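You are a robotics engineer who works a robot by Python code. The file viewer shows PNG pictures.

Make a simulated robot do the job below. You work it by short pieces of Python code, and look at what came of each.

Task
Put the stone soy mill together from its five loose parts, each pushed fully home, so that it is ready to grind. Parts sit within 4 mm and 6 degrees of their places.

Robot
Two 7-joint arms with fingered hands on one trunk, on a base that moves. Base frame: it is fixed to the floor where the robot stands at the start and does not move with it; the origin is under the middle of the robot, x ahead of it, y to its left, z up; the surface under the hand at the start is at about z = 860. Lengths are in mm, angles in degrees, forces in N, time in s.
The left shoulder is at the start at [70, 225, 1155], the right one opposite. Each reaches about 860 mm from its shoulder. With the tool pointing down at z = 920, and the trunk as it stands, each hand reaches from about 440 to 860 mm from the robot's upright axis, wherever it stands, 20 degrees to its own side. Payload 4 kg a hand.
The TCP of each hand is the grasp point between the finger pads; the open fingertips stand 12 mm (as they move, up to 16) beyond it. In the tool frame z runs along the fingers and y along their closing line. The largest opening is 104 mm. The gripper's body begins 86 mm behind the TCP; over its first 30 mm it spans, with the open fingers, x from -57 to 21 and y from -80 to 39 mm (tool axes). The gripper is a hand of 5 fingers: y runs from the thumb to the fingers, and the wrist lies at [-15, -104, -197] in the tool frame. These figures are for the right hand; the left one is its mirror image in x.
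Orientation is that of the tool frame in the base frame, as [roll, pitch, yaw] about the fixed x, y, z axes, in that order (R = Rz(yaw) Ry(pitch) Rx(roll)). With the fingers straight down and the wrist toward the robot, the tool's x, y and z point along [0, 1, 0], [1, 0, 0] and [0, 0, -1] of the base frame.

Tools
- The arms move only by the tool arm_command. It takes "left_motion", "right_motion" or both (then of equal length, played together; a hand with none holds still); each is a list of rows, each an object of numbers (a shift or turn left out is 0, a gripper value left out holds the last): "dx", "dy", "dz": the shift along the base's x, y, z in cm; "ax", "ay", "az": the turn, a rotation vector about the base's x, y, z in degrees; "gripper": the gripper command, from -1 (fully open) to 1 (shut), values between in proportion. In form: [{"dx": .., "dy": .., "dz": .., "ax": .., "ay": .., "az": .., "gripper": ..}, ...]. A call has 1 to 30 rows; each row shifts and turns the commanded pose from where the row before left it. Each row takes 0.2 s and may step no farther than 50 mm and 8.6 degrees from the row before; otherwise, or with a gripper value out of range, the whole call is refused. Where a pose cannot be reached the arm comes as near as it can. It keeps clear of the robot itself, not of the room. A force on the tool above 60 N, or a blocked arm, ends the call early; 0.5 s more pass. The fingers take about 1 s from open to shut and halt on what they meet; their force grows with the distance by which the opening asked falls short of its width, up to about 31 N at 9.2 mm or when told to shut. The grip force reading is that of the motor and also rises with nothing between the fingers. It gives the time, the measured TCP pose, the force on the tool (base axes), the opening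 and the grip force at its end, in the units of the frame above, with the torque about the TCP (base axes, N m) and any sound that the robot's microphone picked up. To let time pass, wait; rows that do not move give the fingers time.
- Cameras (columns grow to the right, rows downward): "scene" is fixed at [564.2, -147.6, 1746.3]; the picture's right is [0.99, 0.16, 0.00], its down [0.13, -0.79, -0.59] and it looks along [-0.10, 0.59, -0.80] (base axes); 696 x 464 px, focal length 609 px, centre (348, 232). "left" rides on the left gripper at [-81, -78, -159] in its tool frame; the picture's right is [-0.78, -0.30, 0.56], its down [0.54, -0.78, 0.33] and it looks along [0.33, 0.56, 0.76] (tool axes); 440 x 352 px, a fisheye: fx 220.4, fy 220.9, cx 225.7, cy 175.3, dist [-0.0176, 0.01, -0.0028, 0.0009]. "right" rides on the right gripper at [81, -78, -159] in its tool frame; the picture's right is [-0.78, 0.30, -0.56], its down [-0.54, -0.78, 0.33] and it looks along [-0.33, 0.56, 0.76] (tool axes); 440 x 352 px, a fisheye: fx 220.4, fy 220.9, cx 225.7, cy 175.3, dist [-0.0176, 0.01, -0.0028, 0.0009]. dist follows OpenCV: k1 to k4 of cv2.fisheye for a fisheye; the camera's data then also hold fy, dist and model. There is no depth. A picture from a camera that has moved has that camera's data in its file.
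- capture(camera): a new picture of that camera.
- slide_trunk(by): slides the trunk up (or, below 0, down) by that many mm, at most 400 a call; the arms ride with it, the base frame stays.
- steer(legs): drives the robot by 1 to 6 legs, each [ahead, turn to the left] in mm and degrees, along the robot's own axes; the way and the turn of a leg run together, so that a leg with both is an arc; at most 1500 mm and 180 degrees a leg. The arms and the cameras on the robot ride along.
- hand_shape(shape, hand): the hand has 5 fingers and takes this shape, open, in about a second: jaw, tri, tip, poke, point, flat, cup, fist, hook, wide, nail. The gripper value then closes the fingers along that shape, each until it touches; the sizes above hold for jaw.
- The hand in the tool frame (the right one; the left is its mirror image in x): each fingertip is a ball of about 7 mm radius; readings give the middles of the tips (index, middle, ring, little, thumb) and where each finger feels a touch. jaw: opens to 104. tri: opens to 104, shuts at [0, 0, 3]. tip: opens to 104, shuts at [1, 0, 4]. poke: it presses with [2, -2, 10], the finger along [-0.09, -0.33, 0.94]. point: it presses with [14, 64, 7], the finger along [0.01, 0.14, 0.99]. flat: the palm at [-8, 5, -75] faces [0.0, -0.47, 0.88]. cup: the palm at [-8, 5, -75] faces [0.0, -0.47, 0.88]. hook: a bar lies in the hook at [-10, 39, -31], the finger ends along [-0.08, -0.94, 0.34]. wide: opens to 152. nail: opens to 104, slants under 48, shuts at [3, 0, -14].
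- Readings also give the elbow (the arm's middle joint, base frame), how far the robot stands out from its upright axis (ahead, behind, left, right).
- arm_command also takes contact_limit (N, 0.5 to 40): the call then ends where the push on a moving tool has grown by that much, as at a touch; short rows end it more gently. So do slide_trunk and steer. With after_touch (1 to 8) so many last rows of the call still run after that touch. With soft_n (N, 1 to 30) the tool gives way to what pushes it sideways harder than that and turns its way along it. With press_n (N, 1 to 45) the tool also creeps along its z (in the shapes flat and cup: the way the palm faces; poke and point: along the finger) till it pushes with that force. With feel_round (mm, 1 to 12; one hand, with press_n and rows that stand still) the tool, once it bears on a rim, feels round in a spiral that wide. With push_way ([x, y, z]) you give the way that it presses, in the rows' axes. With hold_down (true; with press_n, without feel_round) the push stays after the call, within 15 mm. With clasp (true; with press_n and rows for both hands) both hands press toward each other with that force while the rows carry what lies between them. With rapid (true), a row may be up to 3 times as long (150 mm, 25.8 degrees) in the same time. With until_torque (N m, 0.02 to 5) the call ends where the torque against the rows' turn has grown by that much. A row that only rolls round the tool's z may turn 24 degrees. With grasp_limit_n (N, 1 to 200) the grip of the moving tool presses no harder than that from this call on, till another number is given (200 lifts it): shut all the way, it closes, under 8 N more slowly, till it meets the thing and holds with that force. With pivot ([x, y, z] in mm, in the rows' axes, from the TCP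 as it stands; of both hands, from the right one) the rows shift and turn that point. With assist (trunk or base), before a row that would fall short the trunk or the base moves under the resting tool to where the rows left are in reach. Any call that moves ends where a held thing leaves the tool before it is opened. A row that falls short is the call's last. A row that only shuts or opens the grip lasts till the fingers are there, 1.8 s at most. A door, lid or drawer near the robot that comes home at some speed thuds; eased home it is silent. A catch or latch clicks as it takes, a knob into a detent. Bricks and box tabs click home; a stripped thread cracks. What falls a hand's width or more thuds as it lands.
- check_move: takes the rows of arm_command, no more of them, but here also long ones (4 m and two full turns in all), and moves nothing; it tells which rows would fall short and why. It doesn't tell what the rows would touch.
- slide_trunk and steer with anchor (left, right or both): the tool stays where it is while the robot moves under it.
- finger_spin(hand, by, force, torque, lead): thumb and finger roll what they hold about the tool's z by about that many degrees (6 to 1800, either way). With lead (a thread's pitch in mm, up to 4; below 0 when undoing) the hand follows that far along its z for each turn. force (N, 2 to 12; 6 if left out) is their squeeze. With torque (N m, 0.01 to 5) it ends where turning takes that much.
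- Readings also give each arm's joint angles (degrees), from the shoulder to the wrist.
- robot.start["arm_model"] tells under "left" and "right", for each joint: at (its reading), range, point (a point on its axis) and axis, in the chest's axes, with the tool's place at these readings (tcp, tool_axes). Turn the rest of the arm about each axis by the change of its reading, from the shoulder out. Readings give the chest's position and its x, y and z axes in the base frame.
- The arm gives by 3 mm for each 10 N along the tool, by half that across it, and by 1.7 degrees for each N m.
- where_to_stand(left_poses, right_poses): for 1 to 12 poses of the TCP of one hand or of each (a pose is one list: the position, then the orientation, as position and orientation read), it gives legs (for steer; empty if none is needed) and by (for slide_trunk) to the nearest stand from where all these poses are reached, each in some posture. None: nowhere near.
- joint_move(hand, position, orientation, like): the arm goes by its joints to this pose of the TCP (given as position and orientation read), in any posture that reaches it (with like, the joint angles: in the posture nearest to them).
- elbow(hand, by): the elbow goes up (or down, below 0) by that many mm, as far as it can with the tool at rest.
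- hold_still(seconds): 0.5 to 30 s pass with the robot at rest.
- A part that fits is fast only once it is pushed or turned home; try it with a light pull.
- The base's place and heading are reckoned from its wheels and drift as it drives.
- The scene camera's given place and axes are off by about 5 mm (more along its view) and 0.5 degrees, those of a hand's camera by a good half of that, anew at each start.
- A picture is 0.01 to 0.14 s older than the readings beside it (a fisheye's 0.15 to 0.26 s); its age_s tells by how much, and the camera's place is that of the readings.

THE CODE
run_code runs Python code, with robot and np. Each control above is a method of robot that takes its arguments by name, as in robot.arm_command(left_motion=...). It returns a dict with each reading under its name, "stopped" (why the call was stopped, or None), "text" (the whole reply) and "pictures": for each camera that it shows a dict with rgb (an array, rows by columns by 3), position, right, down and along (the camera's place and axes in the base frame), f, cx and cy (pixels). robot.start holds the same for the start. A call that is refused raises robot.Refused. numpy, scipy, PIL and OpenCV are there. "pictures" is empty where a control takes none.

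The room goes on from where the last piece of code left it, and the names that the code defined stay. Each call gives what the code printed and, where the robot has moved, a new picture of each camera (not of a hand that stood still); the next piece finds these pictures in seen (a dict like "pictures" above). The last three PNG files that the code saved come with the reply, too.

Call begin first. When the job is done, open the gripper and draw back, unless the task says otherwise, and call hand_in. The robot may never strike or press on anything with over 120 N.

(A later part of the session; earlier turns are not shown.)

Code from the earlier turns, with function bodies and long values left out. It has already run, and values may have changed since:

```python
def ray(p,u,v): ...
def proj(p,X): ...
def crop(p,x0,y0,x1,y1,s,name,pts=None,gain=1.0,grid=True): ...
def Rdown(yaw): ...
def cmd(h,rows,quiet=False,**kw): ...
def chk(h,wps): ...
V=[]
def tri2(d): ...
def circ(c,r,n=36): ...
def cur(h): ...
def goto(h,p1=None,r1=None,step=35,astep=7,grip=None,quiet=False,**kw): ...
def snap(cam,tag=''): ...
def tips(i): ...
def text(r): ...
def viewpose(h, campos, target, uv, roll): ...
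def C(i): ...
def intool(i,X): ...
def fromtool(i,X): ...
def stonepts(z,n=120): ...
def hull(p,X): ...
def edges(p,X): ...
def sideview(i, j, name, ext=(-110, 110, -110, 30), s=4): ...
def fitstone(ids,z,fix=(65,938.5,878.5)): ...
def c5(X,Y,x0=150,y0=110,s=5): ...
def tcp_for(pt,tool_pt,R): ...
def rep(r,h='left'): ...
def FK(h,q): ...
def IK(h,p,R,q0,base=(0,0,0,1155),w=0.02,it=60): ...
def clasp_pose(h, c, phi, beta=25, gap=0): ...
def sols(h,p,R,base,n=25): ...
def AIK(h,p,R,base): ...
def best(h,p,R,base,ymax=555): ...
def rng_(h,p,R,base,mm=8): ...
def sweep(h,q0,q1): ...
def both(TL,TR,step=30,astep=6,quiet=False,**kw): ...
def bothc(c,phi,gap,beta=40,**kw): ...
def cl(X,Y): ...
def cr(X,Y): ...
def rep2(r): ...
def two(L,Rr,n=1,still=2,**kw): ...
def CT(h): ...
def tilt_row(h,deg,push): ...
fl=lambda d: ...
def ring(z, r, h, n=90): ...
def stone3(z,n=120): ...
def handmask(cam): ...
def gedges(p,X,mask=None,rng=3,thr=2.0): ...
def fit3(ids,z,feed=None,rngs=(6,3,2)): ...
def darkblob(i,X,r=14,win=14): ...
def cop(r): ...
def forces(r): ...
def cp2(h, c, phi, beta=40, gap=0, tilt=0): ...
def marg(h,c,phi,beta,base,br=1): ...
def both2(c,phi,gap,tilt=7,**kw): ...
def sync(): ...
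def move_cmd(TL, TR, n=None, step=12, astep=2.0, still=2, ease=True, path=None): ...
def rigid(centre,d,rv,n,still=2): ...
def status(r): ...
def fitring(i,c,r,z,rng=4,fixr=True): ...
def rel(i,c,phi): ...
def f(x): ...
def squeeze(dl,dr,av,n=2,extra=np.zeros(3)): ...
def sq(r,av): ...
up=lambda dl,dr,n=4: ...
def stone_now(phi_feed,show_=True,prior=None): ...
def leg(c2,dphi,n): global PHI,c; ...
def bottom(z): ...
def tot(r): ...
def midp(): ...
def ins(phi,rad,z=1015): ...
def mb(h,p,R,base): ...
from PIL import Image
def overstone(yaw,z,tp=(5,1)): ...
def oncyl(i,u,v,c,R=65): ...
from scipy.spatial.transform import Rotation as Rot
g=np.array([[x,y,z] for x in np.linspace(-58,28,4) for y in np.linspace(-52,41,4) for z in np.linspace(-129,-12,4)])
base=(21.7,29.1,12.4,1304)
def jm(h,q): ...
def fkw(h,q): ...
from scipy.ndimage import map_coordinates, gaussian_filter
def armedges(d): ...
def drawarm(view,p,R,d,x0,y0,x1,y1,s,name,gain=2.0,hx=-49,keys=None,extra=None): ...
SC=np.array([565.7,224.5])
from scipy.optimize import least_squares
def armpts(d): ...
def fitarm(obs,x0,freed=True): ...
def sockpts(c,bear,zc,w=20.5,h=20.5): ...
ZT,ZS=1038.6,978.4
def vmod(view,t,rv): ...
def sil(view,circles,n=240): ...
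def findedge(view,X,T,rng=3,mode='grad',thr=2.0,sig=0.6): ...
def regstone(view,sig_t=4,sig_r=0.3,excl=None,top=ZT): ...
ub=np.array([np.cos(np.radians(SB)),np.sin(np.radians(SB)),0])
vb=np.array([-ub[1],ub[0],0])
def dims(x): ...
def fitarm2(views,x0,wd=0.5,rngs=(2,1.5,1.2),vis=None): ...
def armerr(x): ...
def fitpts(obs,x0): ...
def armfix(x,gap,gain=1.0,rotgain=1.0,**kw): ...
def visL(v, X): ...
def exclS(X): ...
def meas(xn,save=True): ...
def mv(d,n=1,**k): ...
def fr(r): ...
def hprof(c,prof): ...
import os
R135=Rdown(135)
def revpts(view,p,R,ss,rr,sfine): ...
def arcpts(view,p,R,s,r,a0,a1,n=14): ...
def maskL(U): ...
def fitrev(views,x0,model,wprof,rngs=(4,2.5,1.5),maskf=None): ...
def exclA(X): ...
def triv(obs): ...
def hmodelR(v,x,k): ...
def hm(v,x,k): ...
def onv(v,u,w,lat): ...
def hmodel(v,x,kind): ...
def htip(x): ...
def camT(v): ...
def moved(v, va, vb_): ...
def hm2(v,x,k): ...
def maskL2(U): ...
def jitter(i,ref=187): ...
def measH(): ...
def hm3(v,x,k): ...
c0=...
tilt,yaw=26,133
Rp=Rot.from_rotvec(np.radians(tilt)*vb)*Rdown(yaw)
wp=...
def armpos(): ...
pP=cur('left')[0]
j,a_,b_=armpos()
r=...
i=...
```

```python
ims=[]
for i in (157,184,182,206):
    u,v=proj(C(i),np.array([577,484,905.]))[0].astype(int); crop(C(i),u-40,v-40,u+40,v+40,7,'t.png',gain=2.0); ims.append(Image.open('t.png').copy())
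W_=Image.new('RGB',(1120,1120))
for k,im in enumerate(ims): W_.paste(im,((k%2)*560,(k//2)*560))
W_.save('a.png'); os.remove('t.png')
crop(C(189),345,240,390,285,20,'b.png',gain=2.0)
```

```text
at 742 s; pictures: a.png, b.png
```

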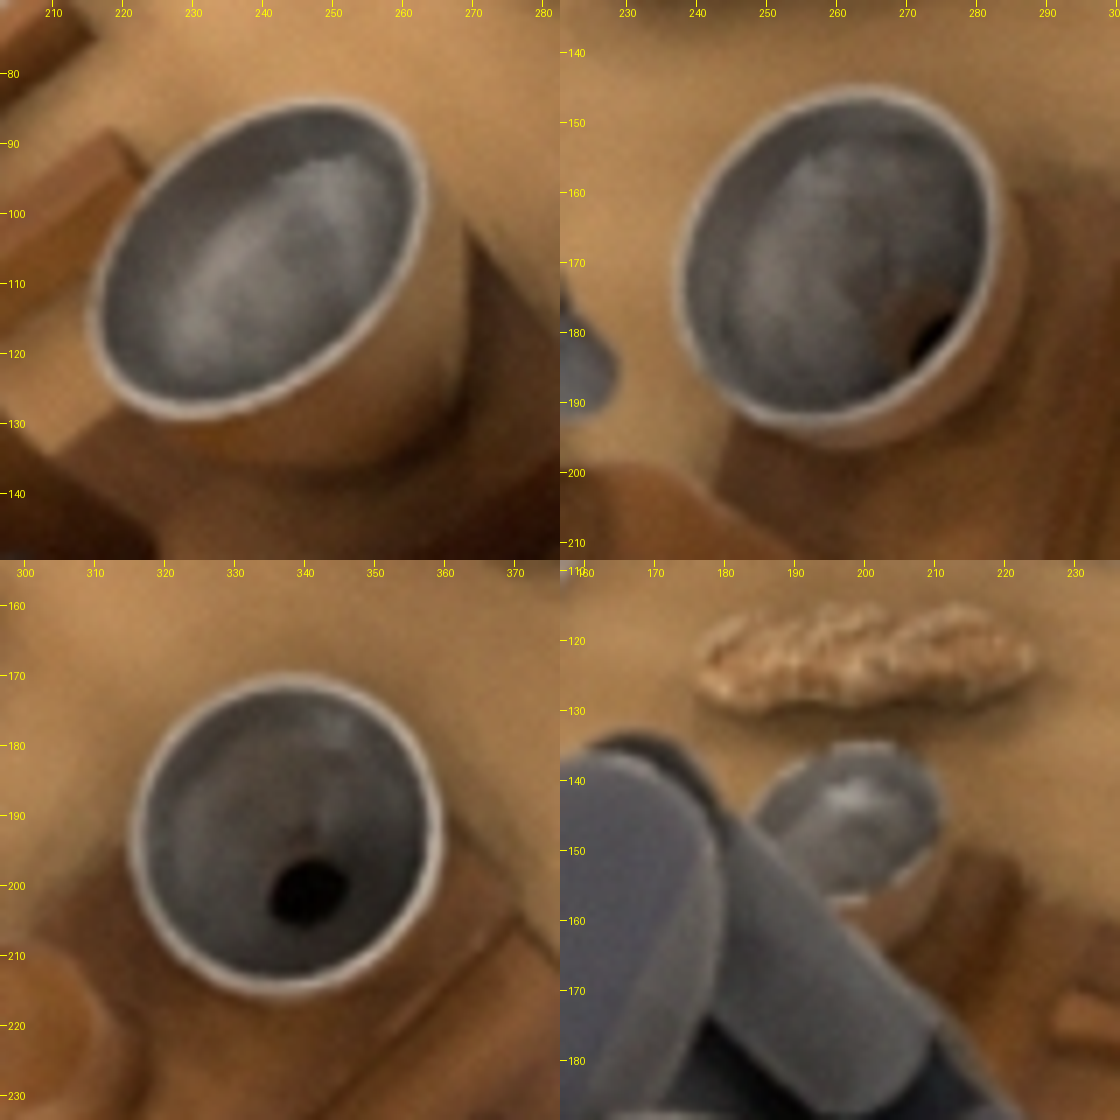

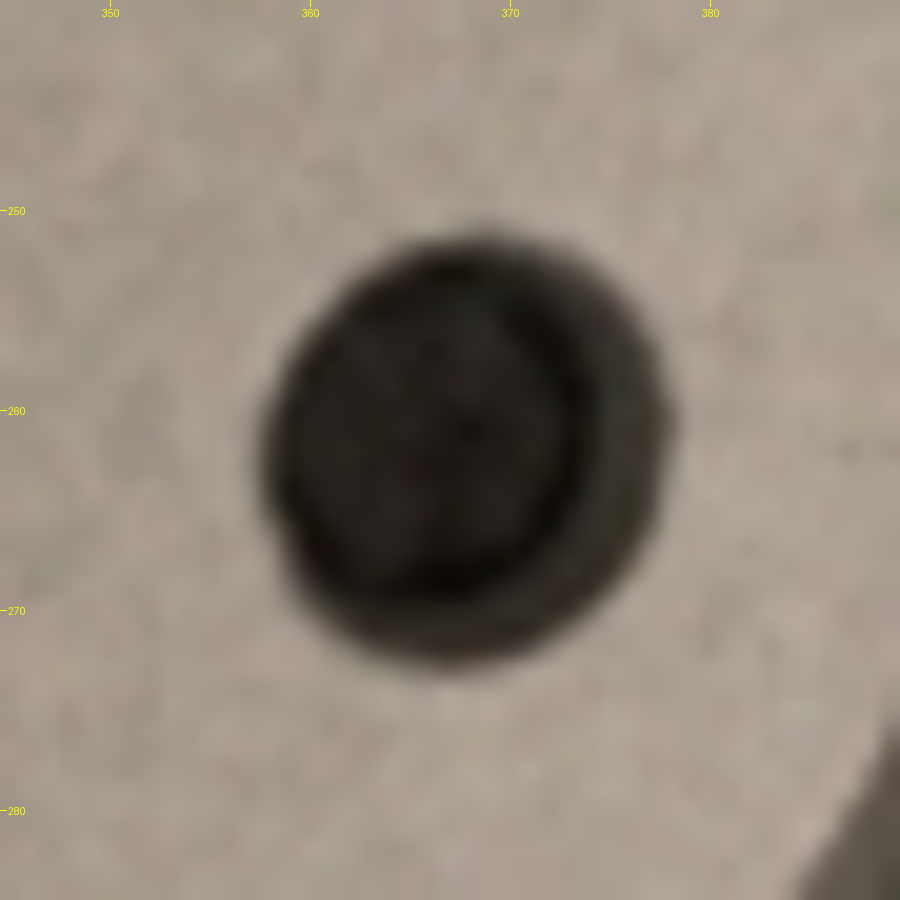

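```python
FC=np.array([577,484.])
r=cmd('left',[{'gripper':-0.7},{},{}]); print(r['left_fingertips'])
wps=[(np.array([520,450,1135.]),R135),(np.array([*FC,1040.]),R135),(np.array([*FC,955.]),R135)]
o=chk('left',wps+[(np.array([*FC,910.]),R135)])
if 'every row' in o['text']:
    for p,R in wps:
        r=goto('left',p,R,step=20)
        if r['stopped']: break
    robot.hold_still(seconds=0.6); i=snap('left')
def rimfit(views,c,z,r,fixr=False):
    x=np.array([c[0],c[1],z,r])
    for rg in (4,2.5,2):
        data=[]
        for v in views:
            X=circ(x[:3],x[3],72); rad=(X-x[:3])/x[3]; T=np.c_[-rad[:,1],rad[:,0],rad[:,2]]
            w=dict(v); w['rgb']=(255-v['rgb'][...,2:3].astype(float)).repeat(3,2)
            U,N,ok=findedge(w,X,T,rg,'dark',8); data.append((v,U,N,ok))
        def f(x): return np.r_[np.concatenate([(((proj(v,circ(x[:3],x[3],72))-U)*N).sum(1)/0.3)[ok] for v,U,N,ok in data]),(x[3]-r)*(100 if fixr else .1)]
        s=least_squares(f,x,loss='soft_l1'); x=s.x
    return x,round(np.median(np.abs(s.fun))*.3,2),[int(d[3].sum()) for d in data]
print(rimfit([C(k) for k in (149,152,157,181,182,183,184,i)],FC,915,25.7))
u,v=proj(C(i),np.array([*FC,912.]))[0].astype(int); crop(C(i),u-55,v-55,u+55,v+55,9,'a.png',circ(np.array([*FC,915]),25.7),gain=2.0)
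```

```text
left t 747.2 p [437.5, 360.3, 1135.1] o [-179.8, 0.2, 133.0] F [0.1, 0.3, 0.0] T [0.0, 0.01, -0.01] gap 93.2 gf 0.1 elb [180.2, 551.6, 1389.7] stop None
[[0.3, 47.6, 4.9], [8.7, -4.0, -47.6], [26.2, -7.1, -56.3], [35.7, -8.5, -63.2], [0.1, -53.0, 2.5]]
every row is in reach
left fingertips at the last pose, as now bent (base frame): [[611.0, 516.0, 904.0], [568.0, 486.0, 956.0], [555.0, 495.0, 965.0], [546.0, 502.0, 971.0], [540.0, 445.0, 906.0]]
left t 749.2 p [519.3, 450.7, 1133.7] o [179.9, -0.1, 134.6] F [-0.5, 0.6, 0.2] T [0.0, -0.01, 0.02] gap 93.2 gf 0.0 elb [179.6, 558.5, 1380.7] stop None
   cam-derived [ 521.04  450.69 1132.85] [179.92  -0.1  134.65]
left t 751.0 p [575.6, 484.7, 1041.3] o [180.0, -0.1, 135.1] F [-0.8, 0.3, 0.0] T [-0.01, 0.02, 0.02] gap 93.2 gf 0.0 elb [228.9, 541.7, 1340.7] stop None
   cam-derived [ 577.01  484.5  1042.32] [179.97  -0.06 135.11]
left t 752.5 p [576.6, 484.7, 953.8] o [180.0, -0.1, 135.1] F [0.1, -0.5, 0.7] T [0.0, 0.0, 0.02] gap 93.2 gf 0.1 elb [247.7, 528.3, 1297.2] stop None
   cam-derived [579.63 483.86 951.51] [179.88  -0.11 135.19]
view 216 left 
(array([578.26, 482.75, 916.37,  25.25]), np.float64(0.47), [70, 72, 72, 69, 72, 72, 68, 40])
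at 754 s; pictures: scene, left, a.png
```

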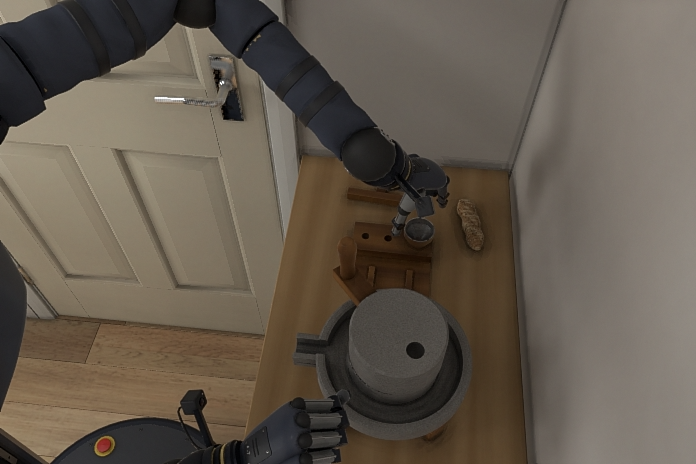

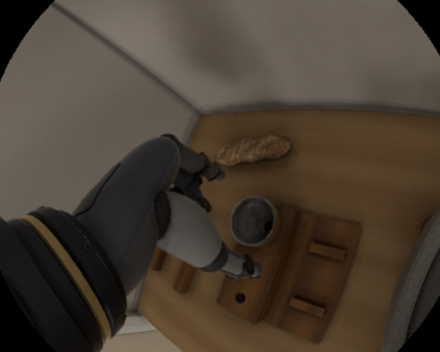

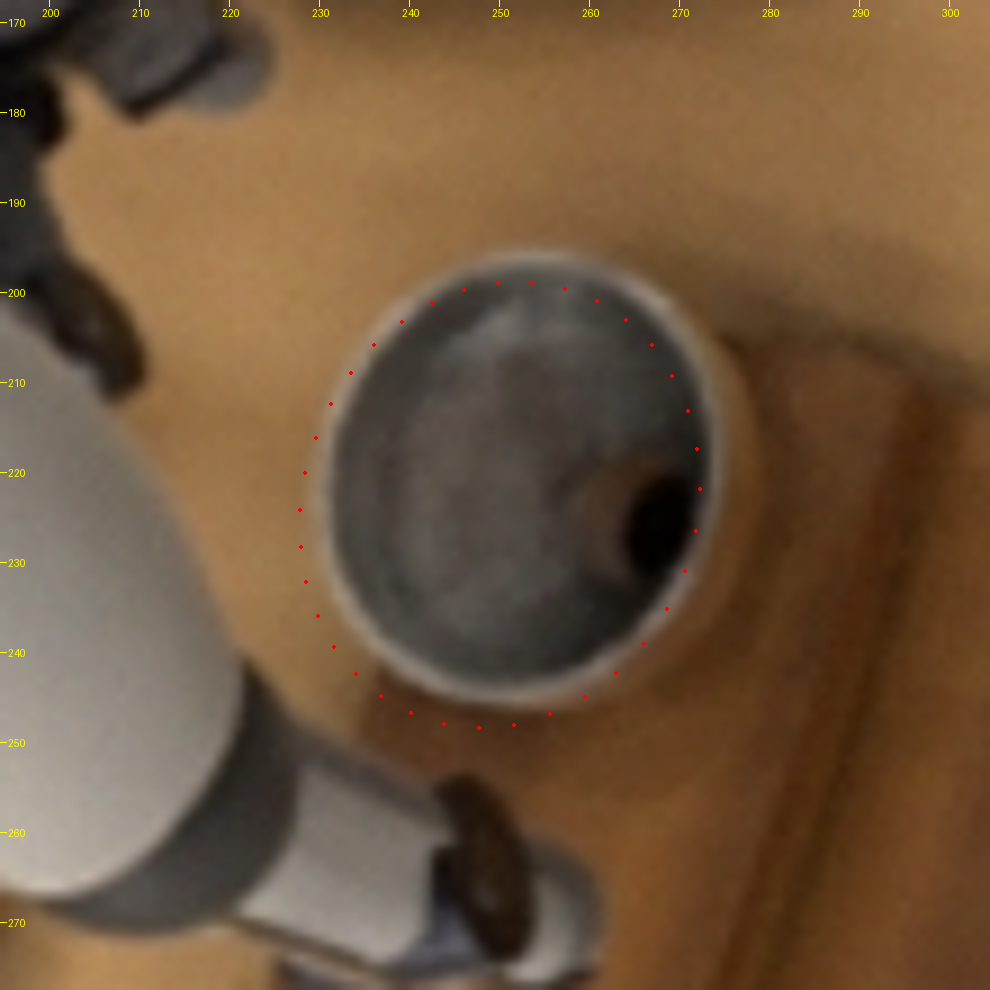

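```python
for k in (149,152,157,181,182,183,184,216):
    x,m,n=rimfit([C(k)],[579,483.5],916,25.3,True); print(k,x,m,n)
e=intool(216,x[:3]); print('in tool',e)
p,R=cur('left')
r=cmd('left',mv(R135.apply([e[0]-0.2,e[1]+1.5,e[2]-16]),4)+[{'gripper':-0.45},{},{},{}],contact_limit=2.5); print(r['left_fingertips'])
i=snap('left'); x,m,n=rimfit([C(i)],x[:2],x[2],25.3,True); print(x,m,n,intool(i,x[:3]))
u,v=proj(C(i),x[:3])[0].astype(int); crop(C(i),u-55,v-55,u+55,v+55,9,'a.png',circ(x[:3],25.3),gain=2.0)
```

```text
149 [578.26 482.71 916.    25.3 ] 0.1 [70]
152 [579.11 483.91 915.34  25.3 ] 0.1 [72]
157 [577.52 482.84 916.23  25.3 ] 0.1 [72]
181 [579.71 483.46 914.81  25.3 ] 0.1 [71]
182 [577.41 483.7  914.37  25.3 ] 0.1 [72]
183 [577.76 484.15 914.41  25.3 ] 0.1 [72]
184 [579.3  482.59 915.44  25.3 ] 0.11 [69]
216 [580.87 482.92 914.98  25.3 ] 0.11 [72]
in tool [-1.56  0.35 36.84]
left t 756.3 p [579.2, 483.4, 932.6] o [180.0, -0.1, 135.1] F [0.1, 0.3, 0.2] T [0.01, -0.03, 0.03] gap 78.0 gf 0.1 elb [250.0, 528.4, 1289.1] stop None
[[0.4, 44.0, 4.1], [8.7, -4.0, -47.6], [26.2, -7.1, -56.3], [35.7, -8.5, -63.2], [-0.4, -46.6, 3.2]]
view 217 left 
[579.17 481.85 917.29  25.3 ] 0.1 [66] [-1.64 -1.15 15.81]
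at 757 s; pictures: scene, left, a.png
```

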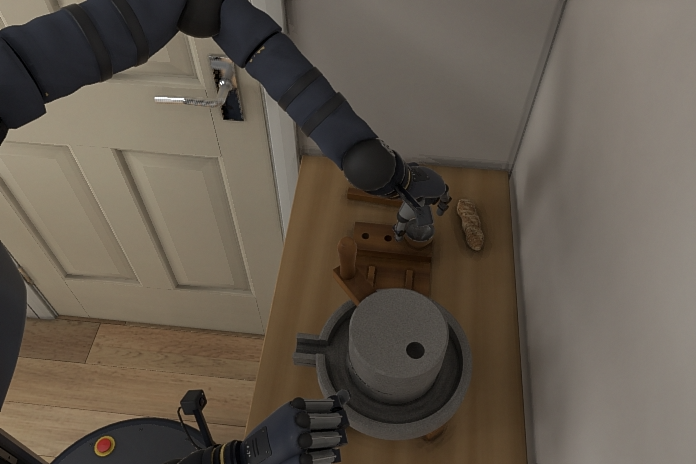

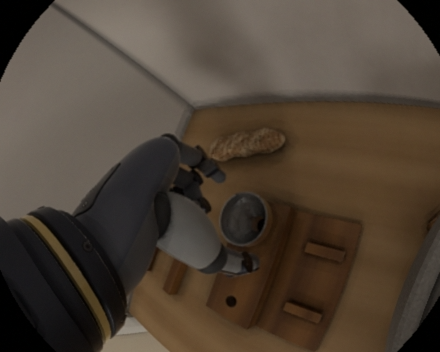

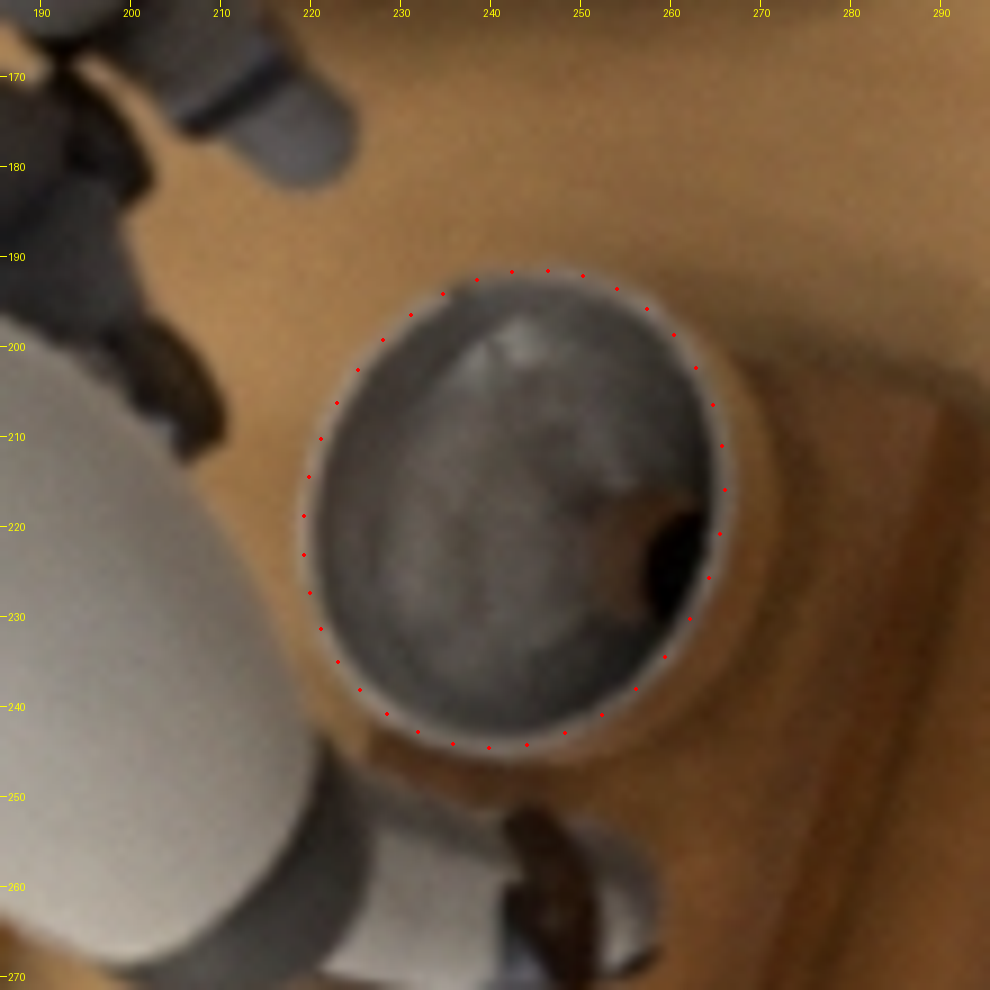

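```python
e=intool(217,x[:3])
r=cmd('left',mv(R135.apply([e[0]-0.2,e[1]+0.8,e[2]+2.0]),4)+[{'gripper':-0.3},{},{}],contact_limit=2.5); print(r['left_fingertips'])
i=snap('left'); x,m,n=rimfit([C(i)],x[:2],x[2],25.3,True); e=intool(i,x[:3]); print(x,m,n,e)
u,v=proj(C(i),x[:3])[0].astype(int); crop(C(i),u-55,v-55,u+55,v+55,9,'a.png',circ(x[:3],25.3),gain=2.0)
```

```text
left t 759.2 p [578.5, 480.3, 915.6] o [180.0, -0.1, 135.1] F [-0.1, 0.2, 0.3] T [0.01, -0.02, -0.02] gap 70.5 gf 0.1 elb [255.1, 520.2, 1284.7] stop None
[[0.1, 40.4, 4.1], [8.7, -4.0, -47.6], [26.2, -7.1, -56.3], [35.7, -8.5, -63.2], [-0.1, -41.5, 2.7]]
view 218 left 
[579.38 482.51 917.05  25.3 ] 0.12 [36] [ 0.87 -0.1  -2.42]
at 760 s; pictures: scene, left, a.png
```

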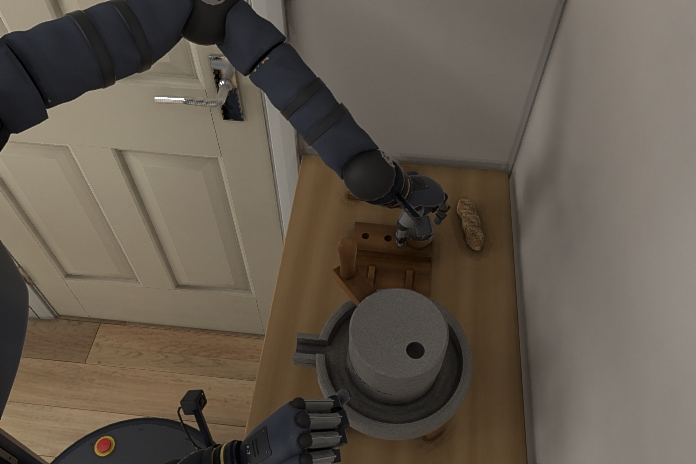

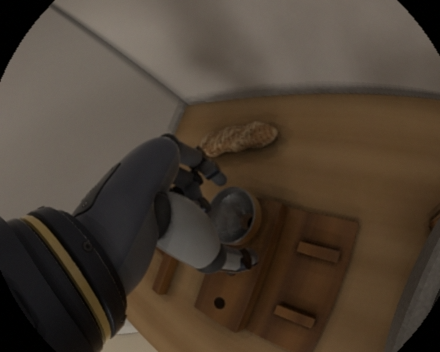

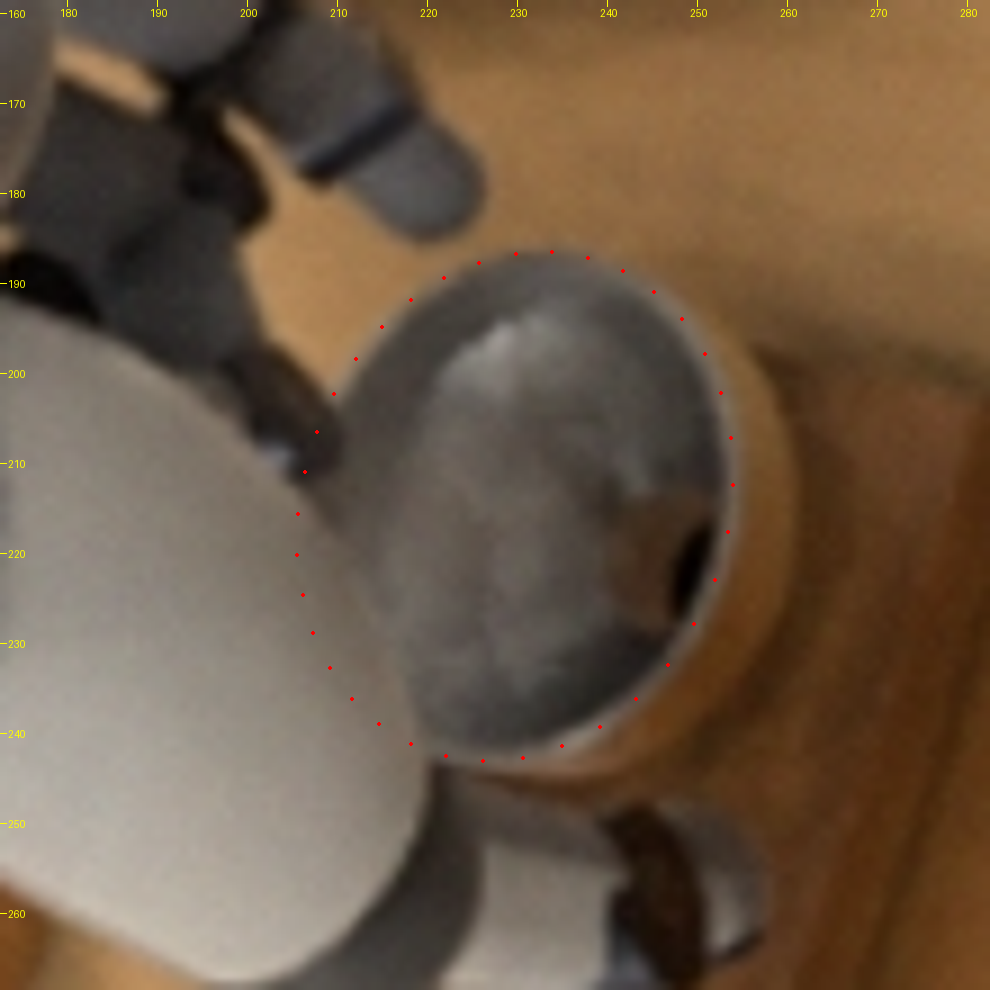

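```python
r=cmd('left',[{'gripper':-0.15},{},{'gripper':1},{},{}],grasp_limit_n=5); print(r.get('left_touch'),r['left_fingertips'])
r=cmd('left',[{'gripper':1},{},{}],grasp_limit_n=8); print(r.get('left_touch'),r['left_fingertips'],r.get('left_mean force'))
i=snap('left'); x,m,n=rimfit([C(i)],x[:2],x[2],25.3,True); e=intool(i,x[:3]); print(x,m,n,e)
u,v=proj(C(i),x[:3])[0].astype(int); crop(C(i),u-55,v-55,u+55,v+55,9,'a.png',circ(x[:3],25.3),gain=2.0)
```

```text
left t 762.4 p [578.6, 480.5, 915.3] o [179.9, -0.1, 135.1] F [0.9, 0.3, 0.6] T [0.0, -0.02, 0.01] gap 45.0 gf 4.8 elb [255.1, 520.2, 1284.7] stop None
[[-1.1, 23.1, 4.2], None, None, None, [0.7, -27.1, 3.6]] [[-0.5, 27.5, 4.6], [8.5, -3.2, -54.7], [24.5, -7.3, -62.3], [35.9, -7.1, -67.1], [-0.2, -33.5, 3.8]]
left t 763.3 p [578.6, 480.4, 915.4] o [179.9, -0.1, 135.1] F [-0.3, 0.6, 0.0] T [0.03, 0.0, 0.01] gap 43.6 gf 7.5 elb [255.1, 520.2, 1284.7] stop None
[[0.7, 23.0, 4.0], None, None, None, [0.8, -28.1, 3.2]] [[-0.1, 26.7, 3.6], [9.2, -1.5, -58.3], [25.1, -5.0, -65.4], [36.1, -7.0, -69.4], [-0.2, -33.5, 3.8]] [0.38, 0.12, -0.15]
view 219 left 
[577.75 480.58 918.55  25.3 ] 0.12 [27] [ 0.75 -2.74 -4.2 ]
at 764 s; pictures: scene, left, a.png
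```

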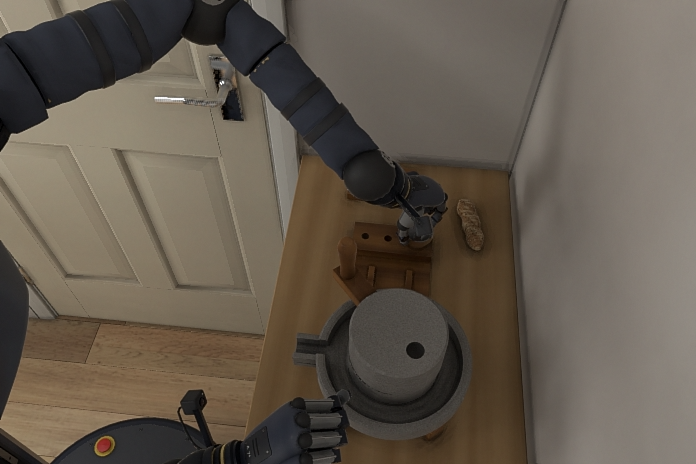

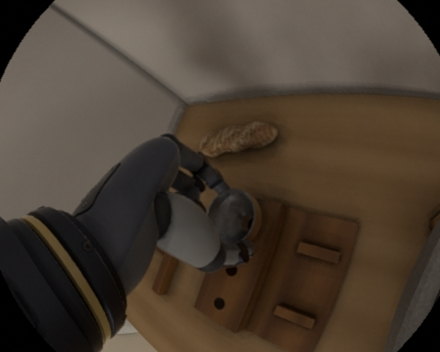

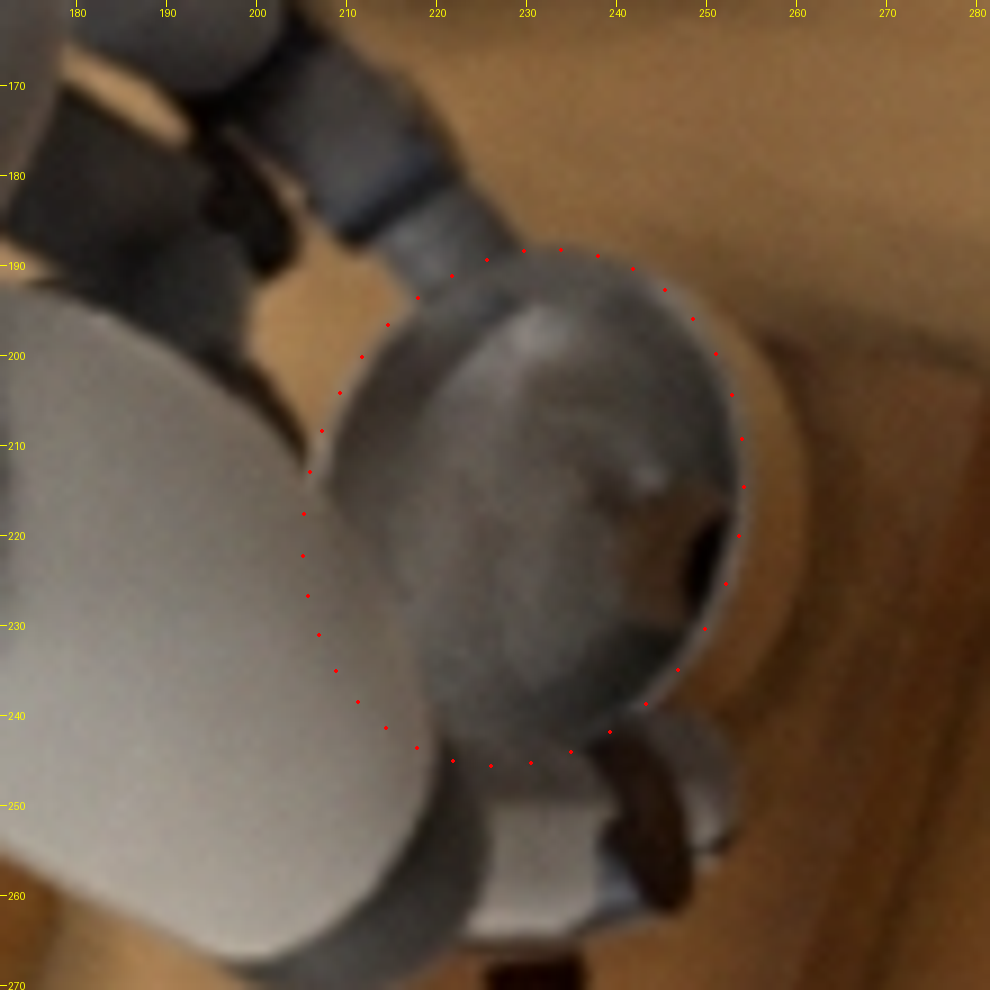

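```python
r=cmd('left',mv([0,0,12],6)+mv([0,0,30],8)+[{},{}],contact_limit=2.5); print(r.get('left_touch'),r.get('left_mean force'))
i=snap('left'); crop(C(i),180,165,300,275,8,'a.png',gain=2.0)
FH=np.array([*SC,ZT])-34.4*ub
campos=np.array([FH[0]-255*np.cos(np.radians(24)),FH[1]-255*np.sin(np.radians(24)),1075])
pv2,Rv2=viewpose('right',campos,FH+[0,0,15],(75,150),-40)
B=pv2+Rv2.apply(g); print(campos,pv2,Rv2.as_euler('xyz',degrees=True),B.min(0),B.max(0),mb('right',pv2,Rv2,base))
o=chk('right',[(pv2,Rv2)])
```

```text
left t 767.2 p [579.5, 480.6, 956.7] o [180.0, -0.1, 135.1] F [0.3, -0.3, -0.6] T [-0.04, -0.03, 0.03] gap 43.4 gf 7.5 elb [245.6, 526.0, 1305.8] stop None
[[0.3, 23.5, 3.6], None, None, None, [0.7, -27.5, 2.5]] [0.05, -0.07, -0.17]
view 220 left 
[ 356.29   95.71 1075.  ] [ 542.13   37.35 1084.09] [114.02   1.91  97.06] [ 400.73  -37.09 1040.57] [ 554.76   67.23 1175.95] [ 21.53  21.53 -16.85 -16.85]
every row is in reach
right fingertips at the last pose, as now bent (base frame): [[488.0, 36.0, 1103.0], [490.0, 21.0, 1101.0], [486.0, 5.0, 1102.0], [484.0, -7.0, 1104.0], [531.0, 55.0, 1107.0]]
at 768 s; pictures: scene, left, a.png
```

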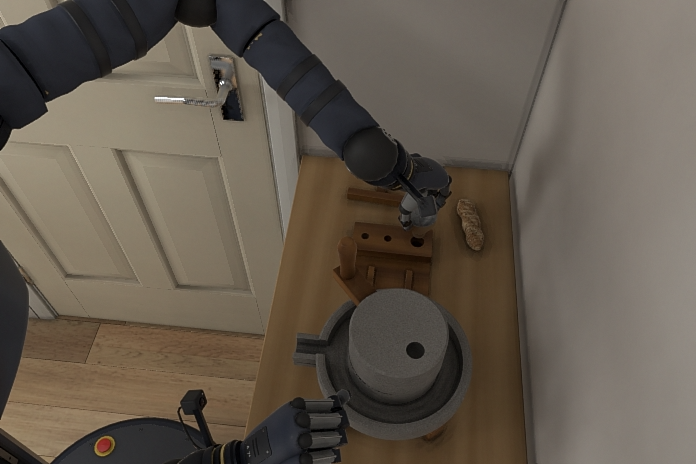

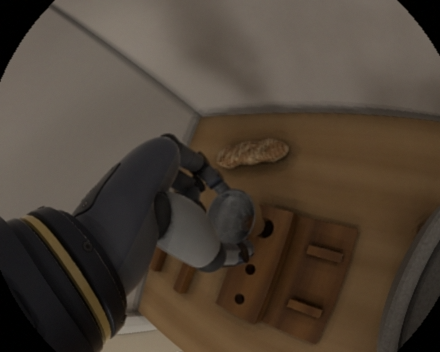

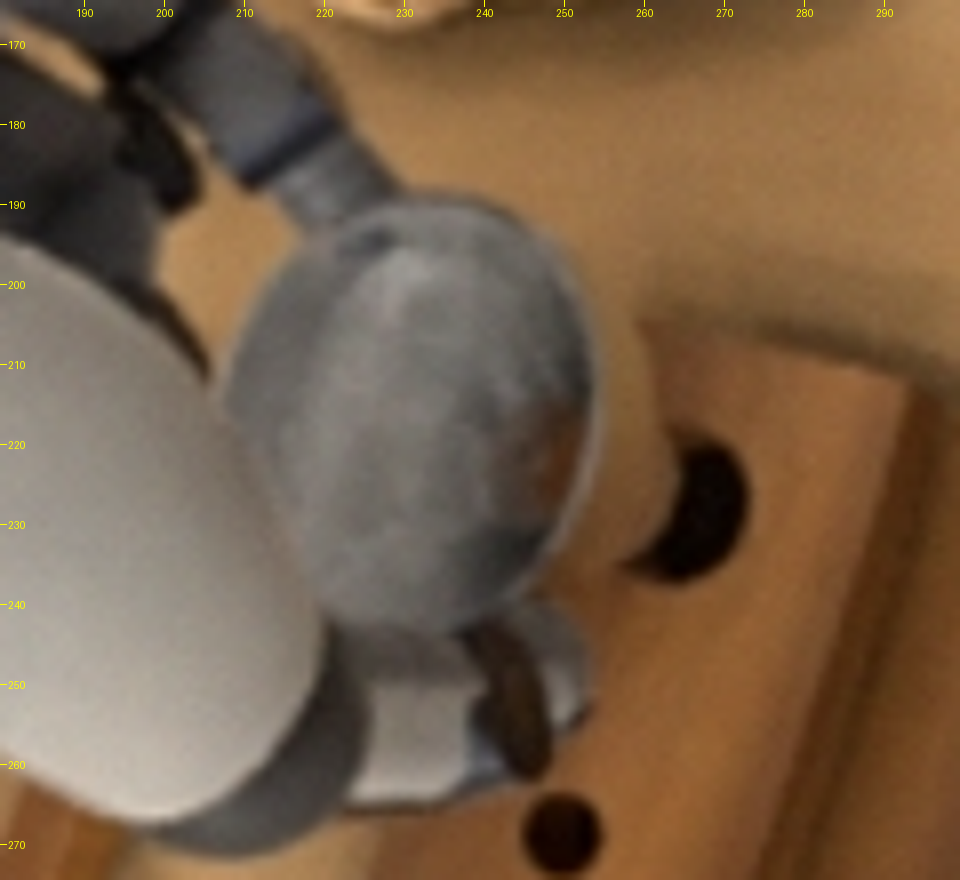

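```python
r=goto('right',pv2,Rv2,step=15,astep=5)
wps=[(np.array([585,470,1135.]),R135),(np.array([FH[0],FH[1],1135.]),R135),(np.array([FH[0],FH[1],1112.]),R135)]
o=chk('left',wps+[(np.array([FH[0],FH[1],1065.]),R135)])
if 'every row' in o['text']:
    for p,R in wps:
        r=goto('left',p,R,step=15)
        if r['stopped']: break
    robot.hold_still(seconds=1.0)
    i=snap('left'); j=snap('right')
    crop(C(i),180,140,350,310,6,'a.png',gain=1.8)
    crop(C(j),10,60,160,230,6,'b.png',gain=1.5)
```

```text
right t 769.3 p [543.8, 37.7, 1084.6] o [114.2, 1.9, 97.0] F [-0.1, -0.5, 0.3] T [0.0, -0.02, 0.02] gap 0.0 gf 0.0 elb [375.5, -307.2, 1117.1] stop None
   cam-derived [ 543.19   37.81 1084.89] [114.2    1.87  96.99]
every row is in reach
left fingertips at the last pose, as now bent (base frame): [[608.0, 218.0, 1062.0], [582.0, 204.0, 1124.0], [569.0, 214.0, 1131.0], [559.0, 221.0, 1137.0], [566.0, 176.0, 1063.0]]
left t 772.1 p [584.4, 469.4, 1136.4] o [-179.9, 0.0, 135.1] F [0.3, -0.2, 0.0] T [0.04, 0.03, 0.0] gap 43.2 gf 8.6 elb [222.1, 530.6, 1384.6] stop None
   cam-derived [ 585.48  469.18 1135.25] [179.94  -0.12 135.15]
left t 776.2 p [587.6, 199.7, 1135.3] o [-179.8, 0.0, 135.2] F [0.5, -0.4, -0.2] T [0.05, 0.02, 0.02] gap 43.2 gf 7.4 elb [335.2, 390.2, 1403.0] stop None
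   cam-derived [ 588.14  200.2  1135.36] [-179.84    0.16  135.06]
left t 777.0 p [588.3, 198.9, 1111.8] o [-179.7, 0.1, 135.2] F [-0.2, -0.5, -1.0] T [0.02, 0.01, 0.0] gap 42.8 gf 8.1 elb [341.0, 387.4, 1391.2] stop None
   cam-derived [ 588.95  198.86 1112.75] [-179.74    0.28  135.14]
view 221 left 
view 222 right
at 779 s; pictures: scene, right, left, a.png, b.png
```

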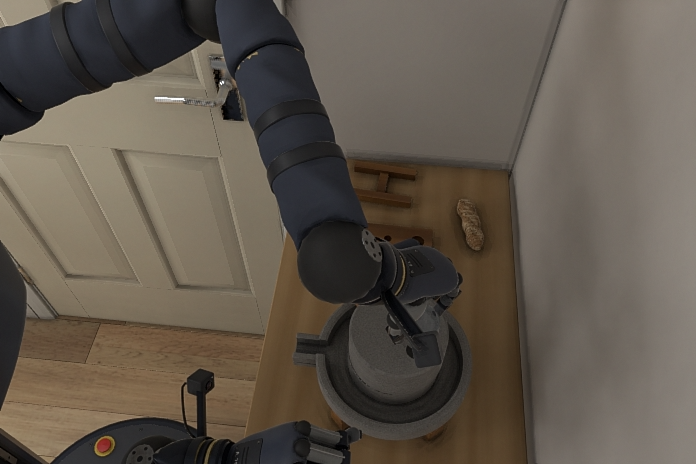

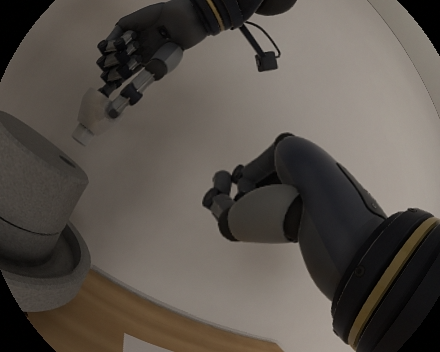

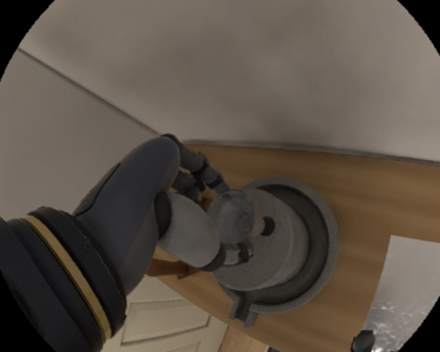

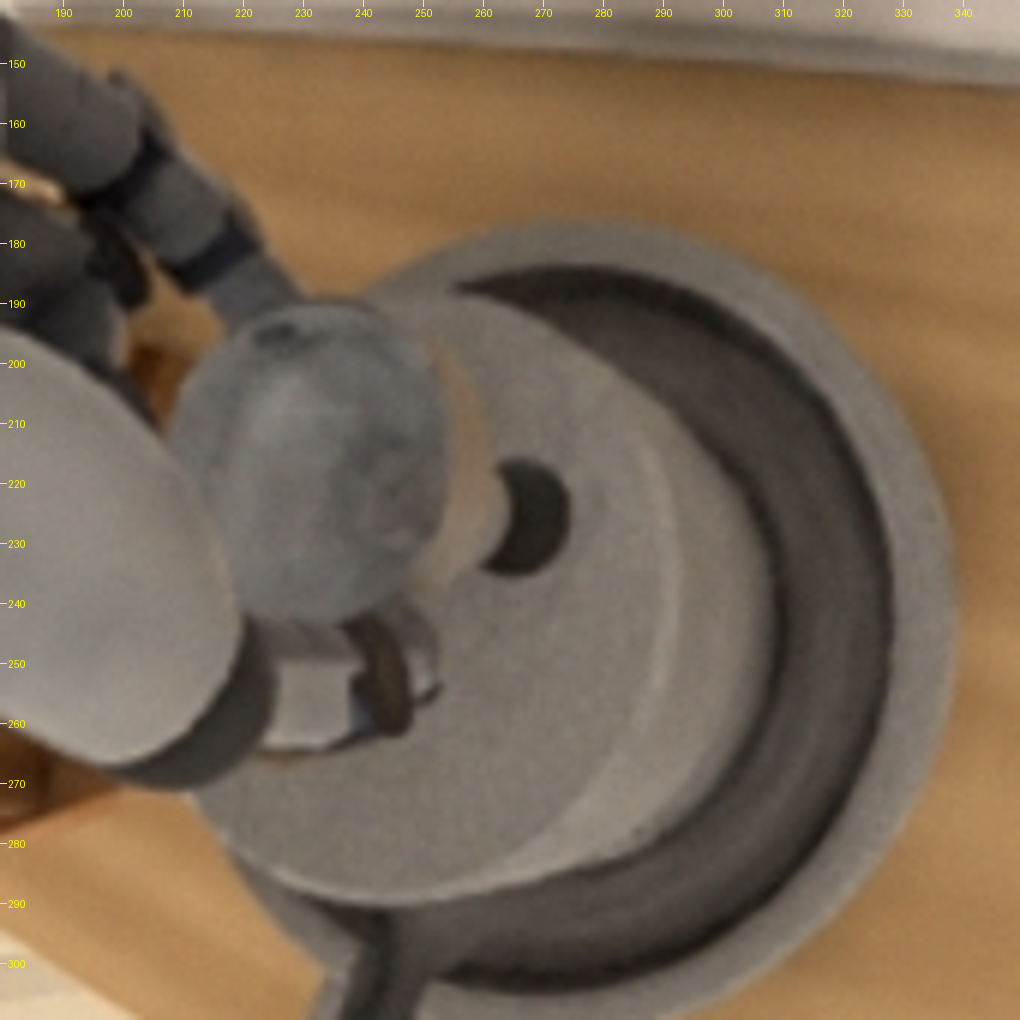

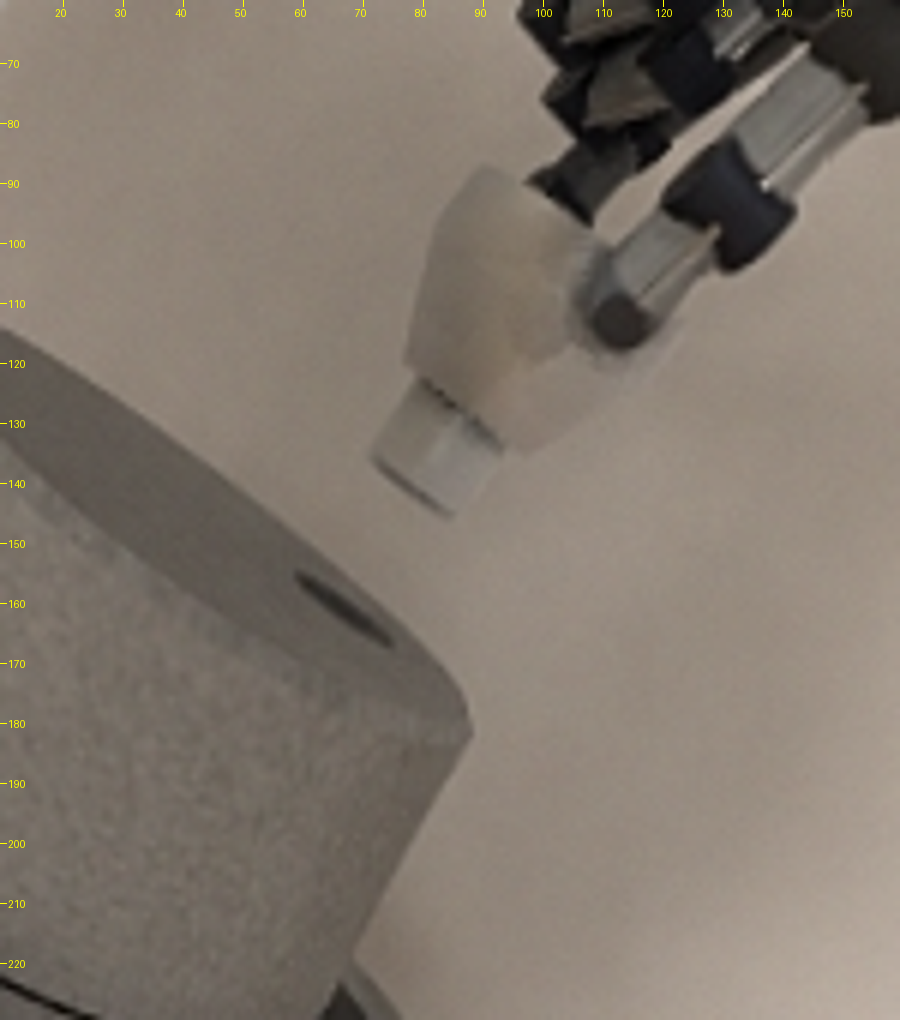

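```python
def reghole(v,kind):
    x=np.zeros(3)
    for rg in (4,2.5,1.5):
        w=vmod(v,x,np.zeros(3))
        if kind=='L': X,T=arcpts(w,FH,Rot.identity(),0,11.5,-85,85,24)
        else: X,T=arcpts(w,FH,Rot.identity(),0,11.5,0,355,48)
        U,N,ok=findedge(w,X,T,rg if kind=='L' else min(rg,1.3),thr=3)
        def f(x): return np.r_[(((proj(vmod(v,x,np.zeros(3)),X)-U)*N).sum(1)/0.3)[ok],x*np.array([.3,.3,3 if kind=='L' else .3])]
        x=least_squares(f,x,loss='soft_l1').x
    return vmod(v,x,np.zeros(3)),x
def exclF(X): return np.zeros(len(X),bool)
vR,b,m2,n2=regstone(C(222),excl=exclA); print(b,m2,n2, proj(vR,FH))
vL0=vmod(C(221),np.array([0,0,2.0]),np.zeros(3))
vL,a=reghole(vL0,'L'); print(a)
print('spout bottom ends, right view (lateral offset from hole axis, height above top)')
def latz(v,u,w):
    o=np.array(v['position']); f=FH-o; f[2]=0; D=np.linalg.norm(f); f/=D; l=np.array([-f[1],f[0],0])
    d=ray(v,u,w); d=d[1] if isinstance(d,tuple) else d; X=o+d*D/(d@f); return np.array([(X-FH)@l,X[2]-ZT]).round(2)
for nme,pts in {'hole':[(58.7,154.7),(75.7,167.5)],'sp bot':[(71.3,135.7),(85,146)],'sp top':[(79.7,122),(93.7,134.5)],'shoulder':[(77,120),(97.5,135.3)],'collar':[(82.3,97),(90.5,86.7),(123.5,114)]}.items():
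    print(nme,[latz(vR,*q) for q in pts])
crop(vL,200,180,290,260,12,'a.png',circ(FH,11.5,24),gain=1.8)
crop(vR,50,80,135,180,10,'b.png',circ(FH,11.5,24),gain=1.6)
```

```text
[-2.75  1.7   1.99  0.26  0.01  0.04] 0.066838814622609 172 [[ 66.47 160.78]]
[ 0.25  0.84 -0.  ]
spout bottom ends, right view (lateral offset from hole axis, height above top)
hole [array([11.35,  0.3 ]), array([-13.18,  -0.09])]
sp bot [array([10.83, 24.99]), array([-8.96, 25.14])]
sp top [array([11.84, 42.14]), array([-9.8 , 40.88])]
shoulder [array([15.75, 42.01]), array([-13.94,  42.74])]
collar [array([27.  , 64.68]), array([27.15, 78.94]), array([-23.62,  79.3 ])]
at 779 s; pictures: a.png, b.png
```

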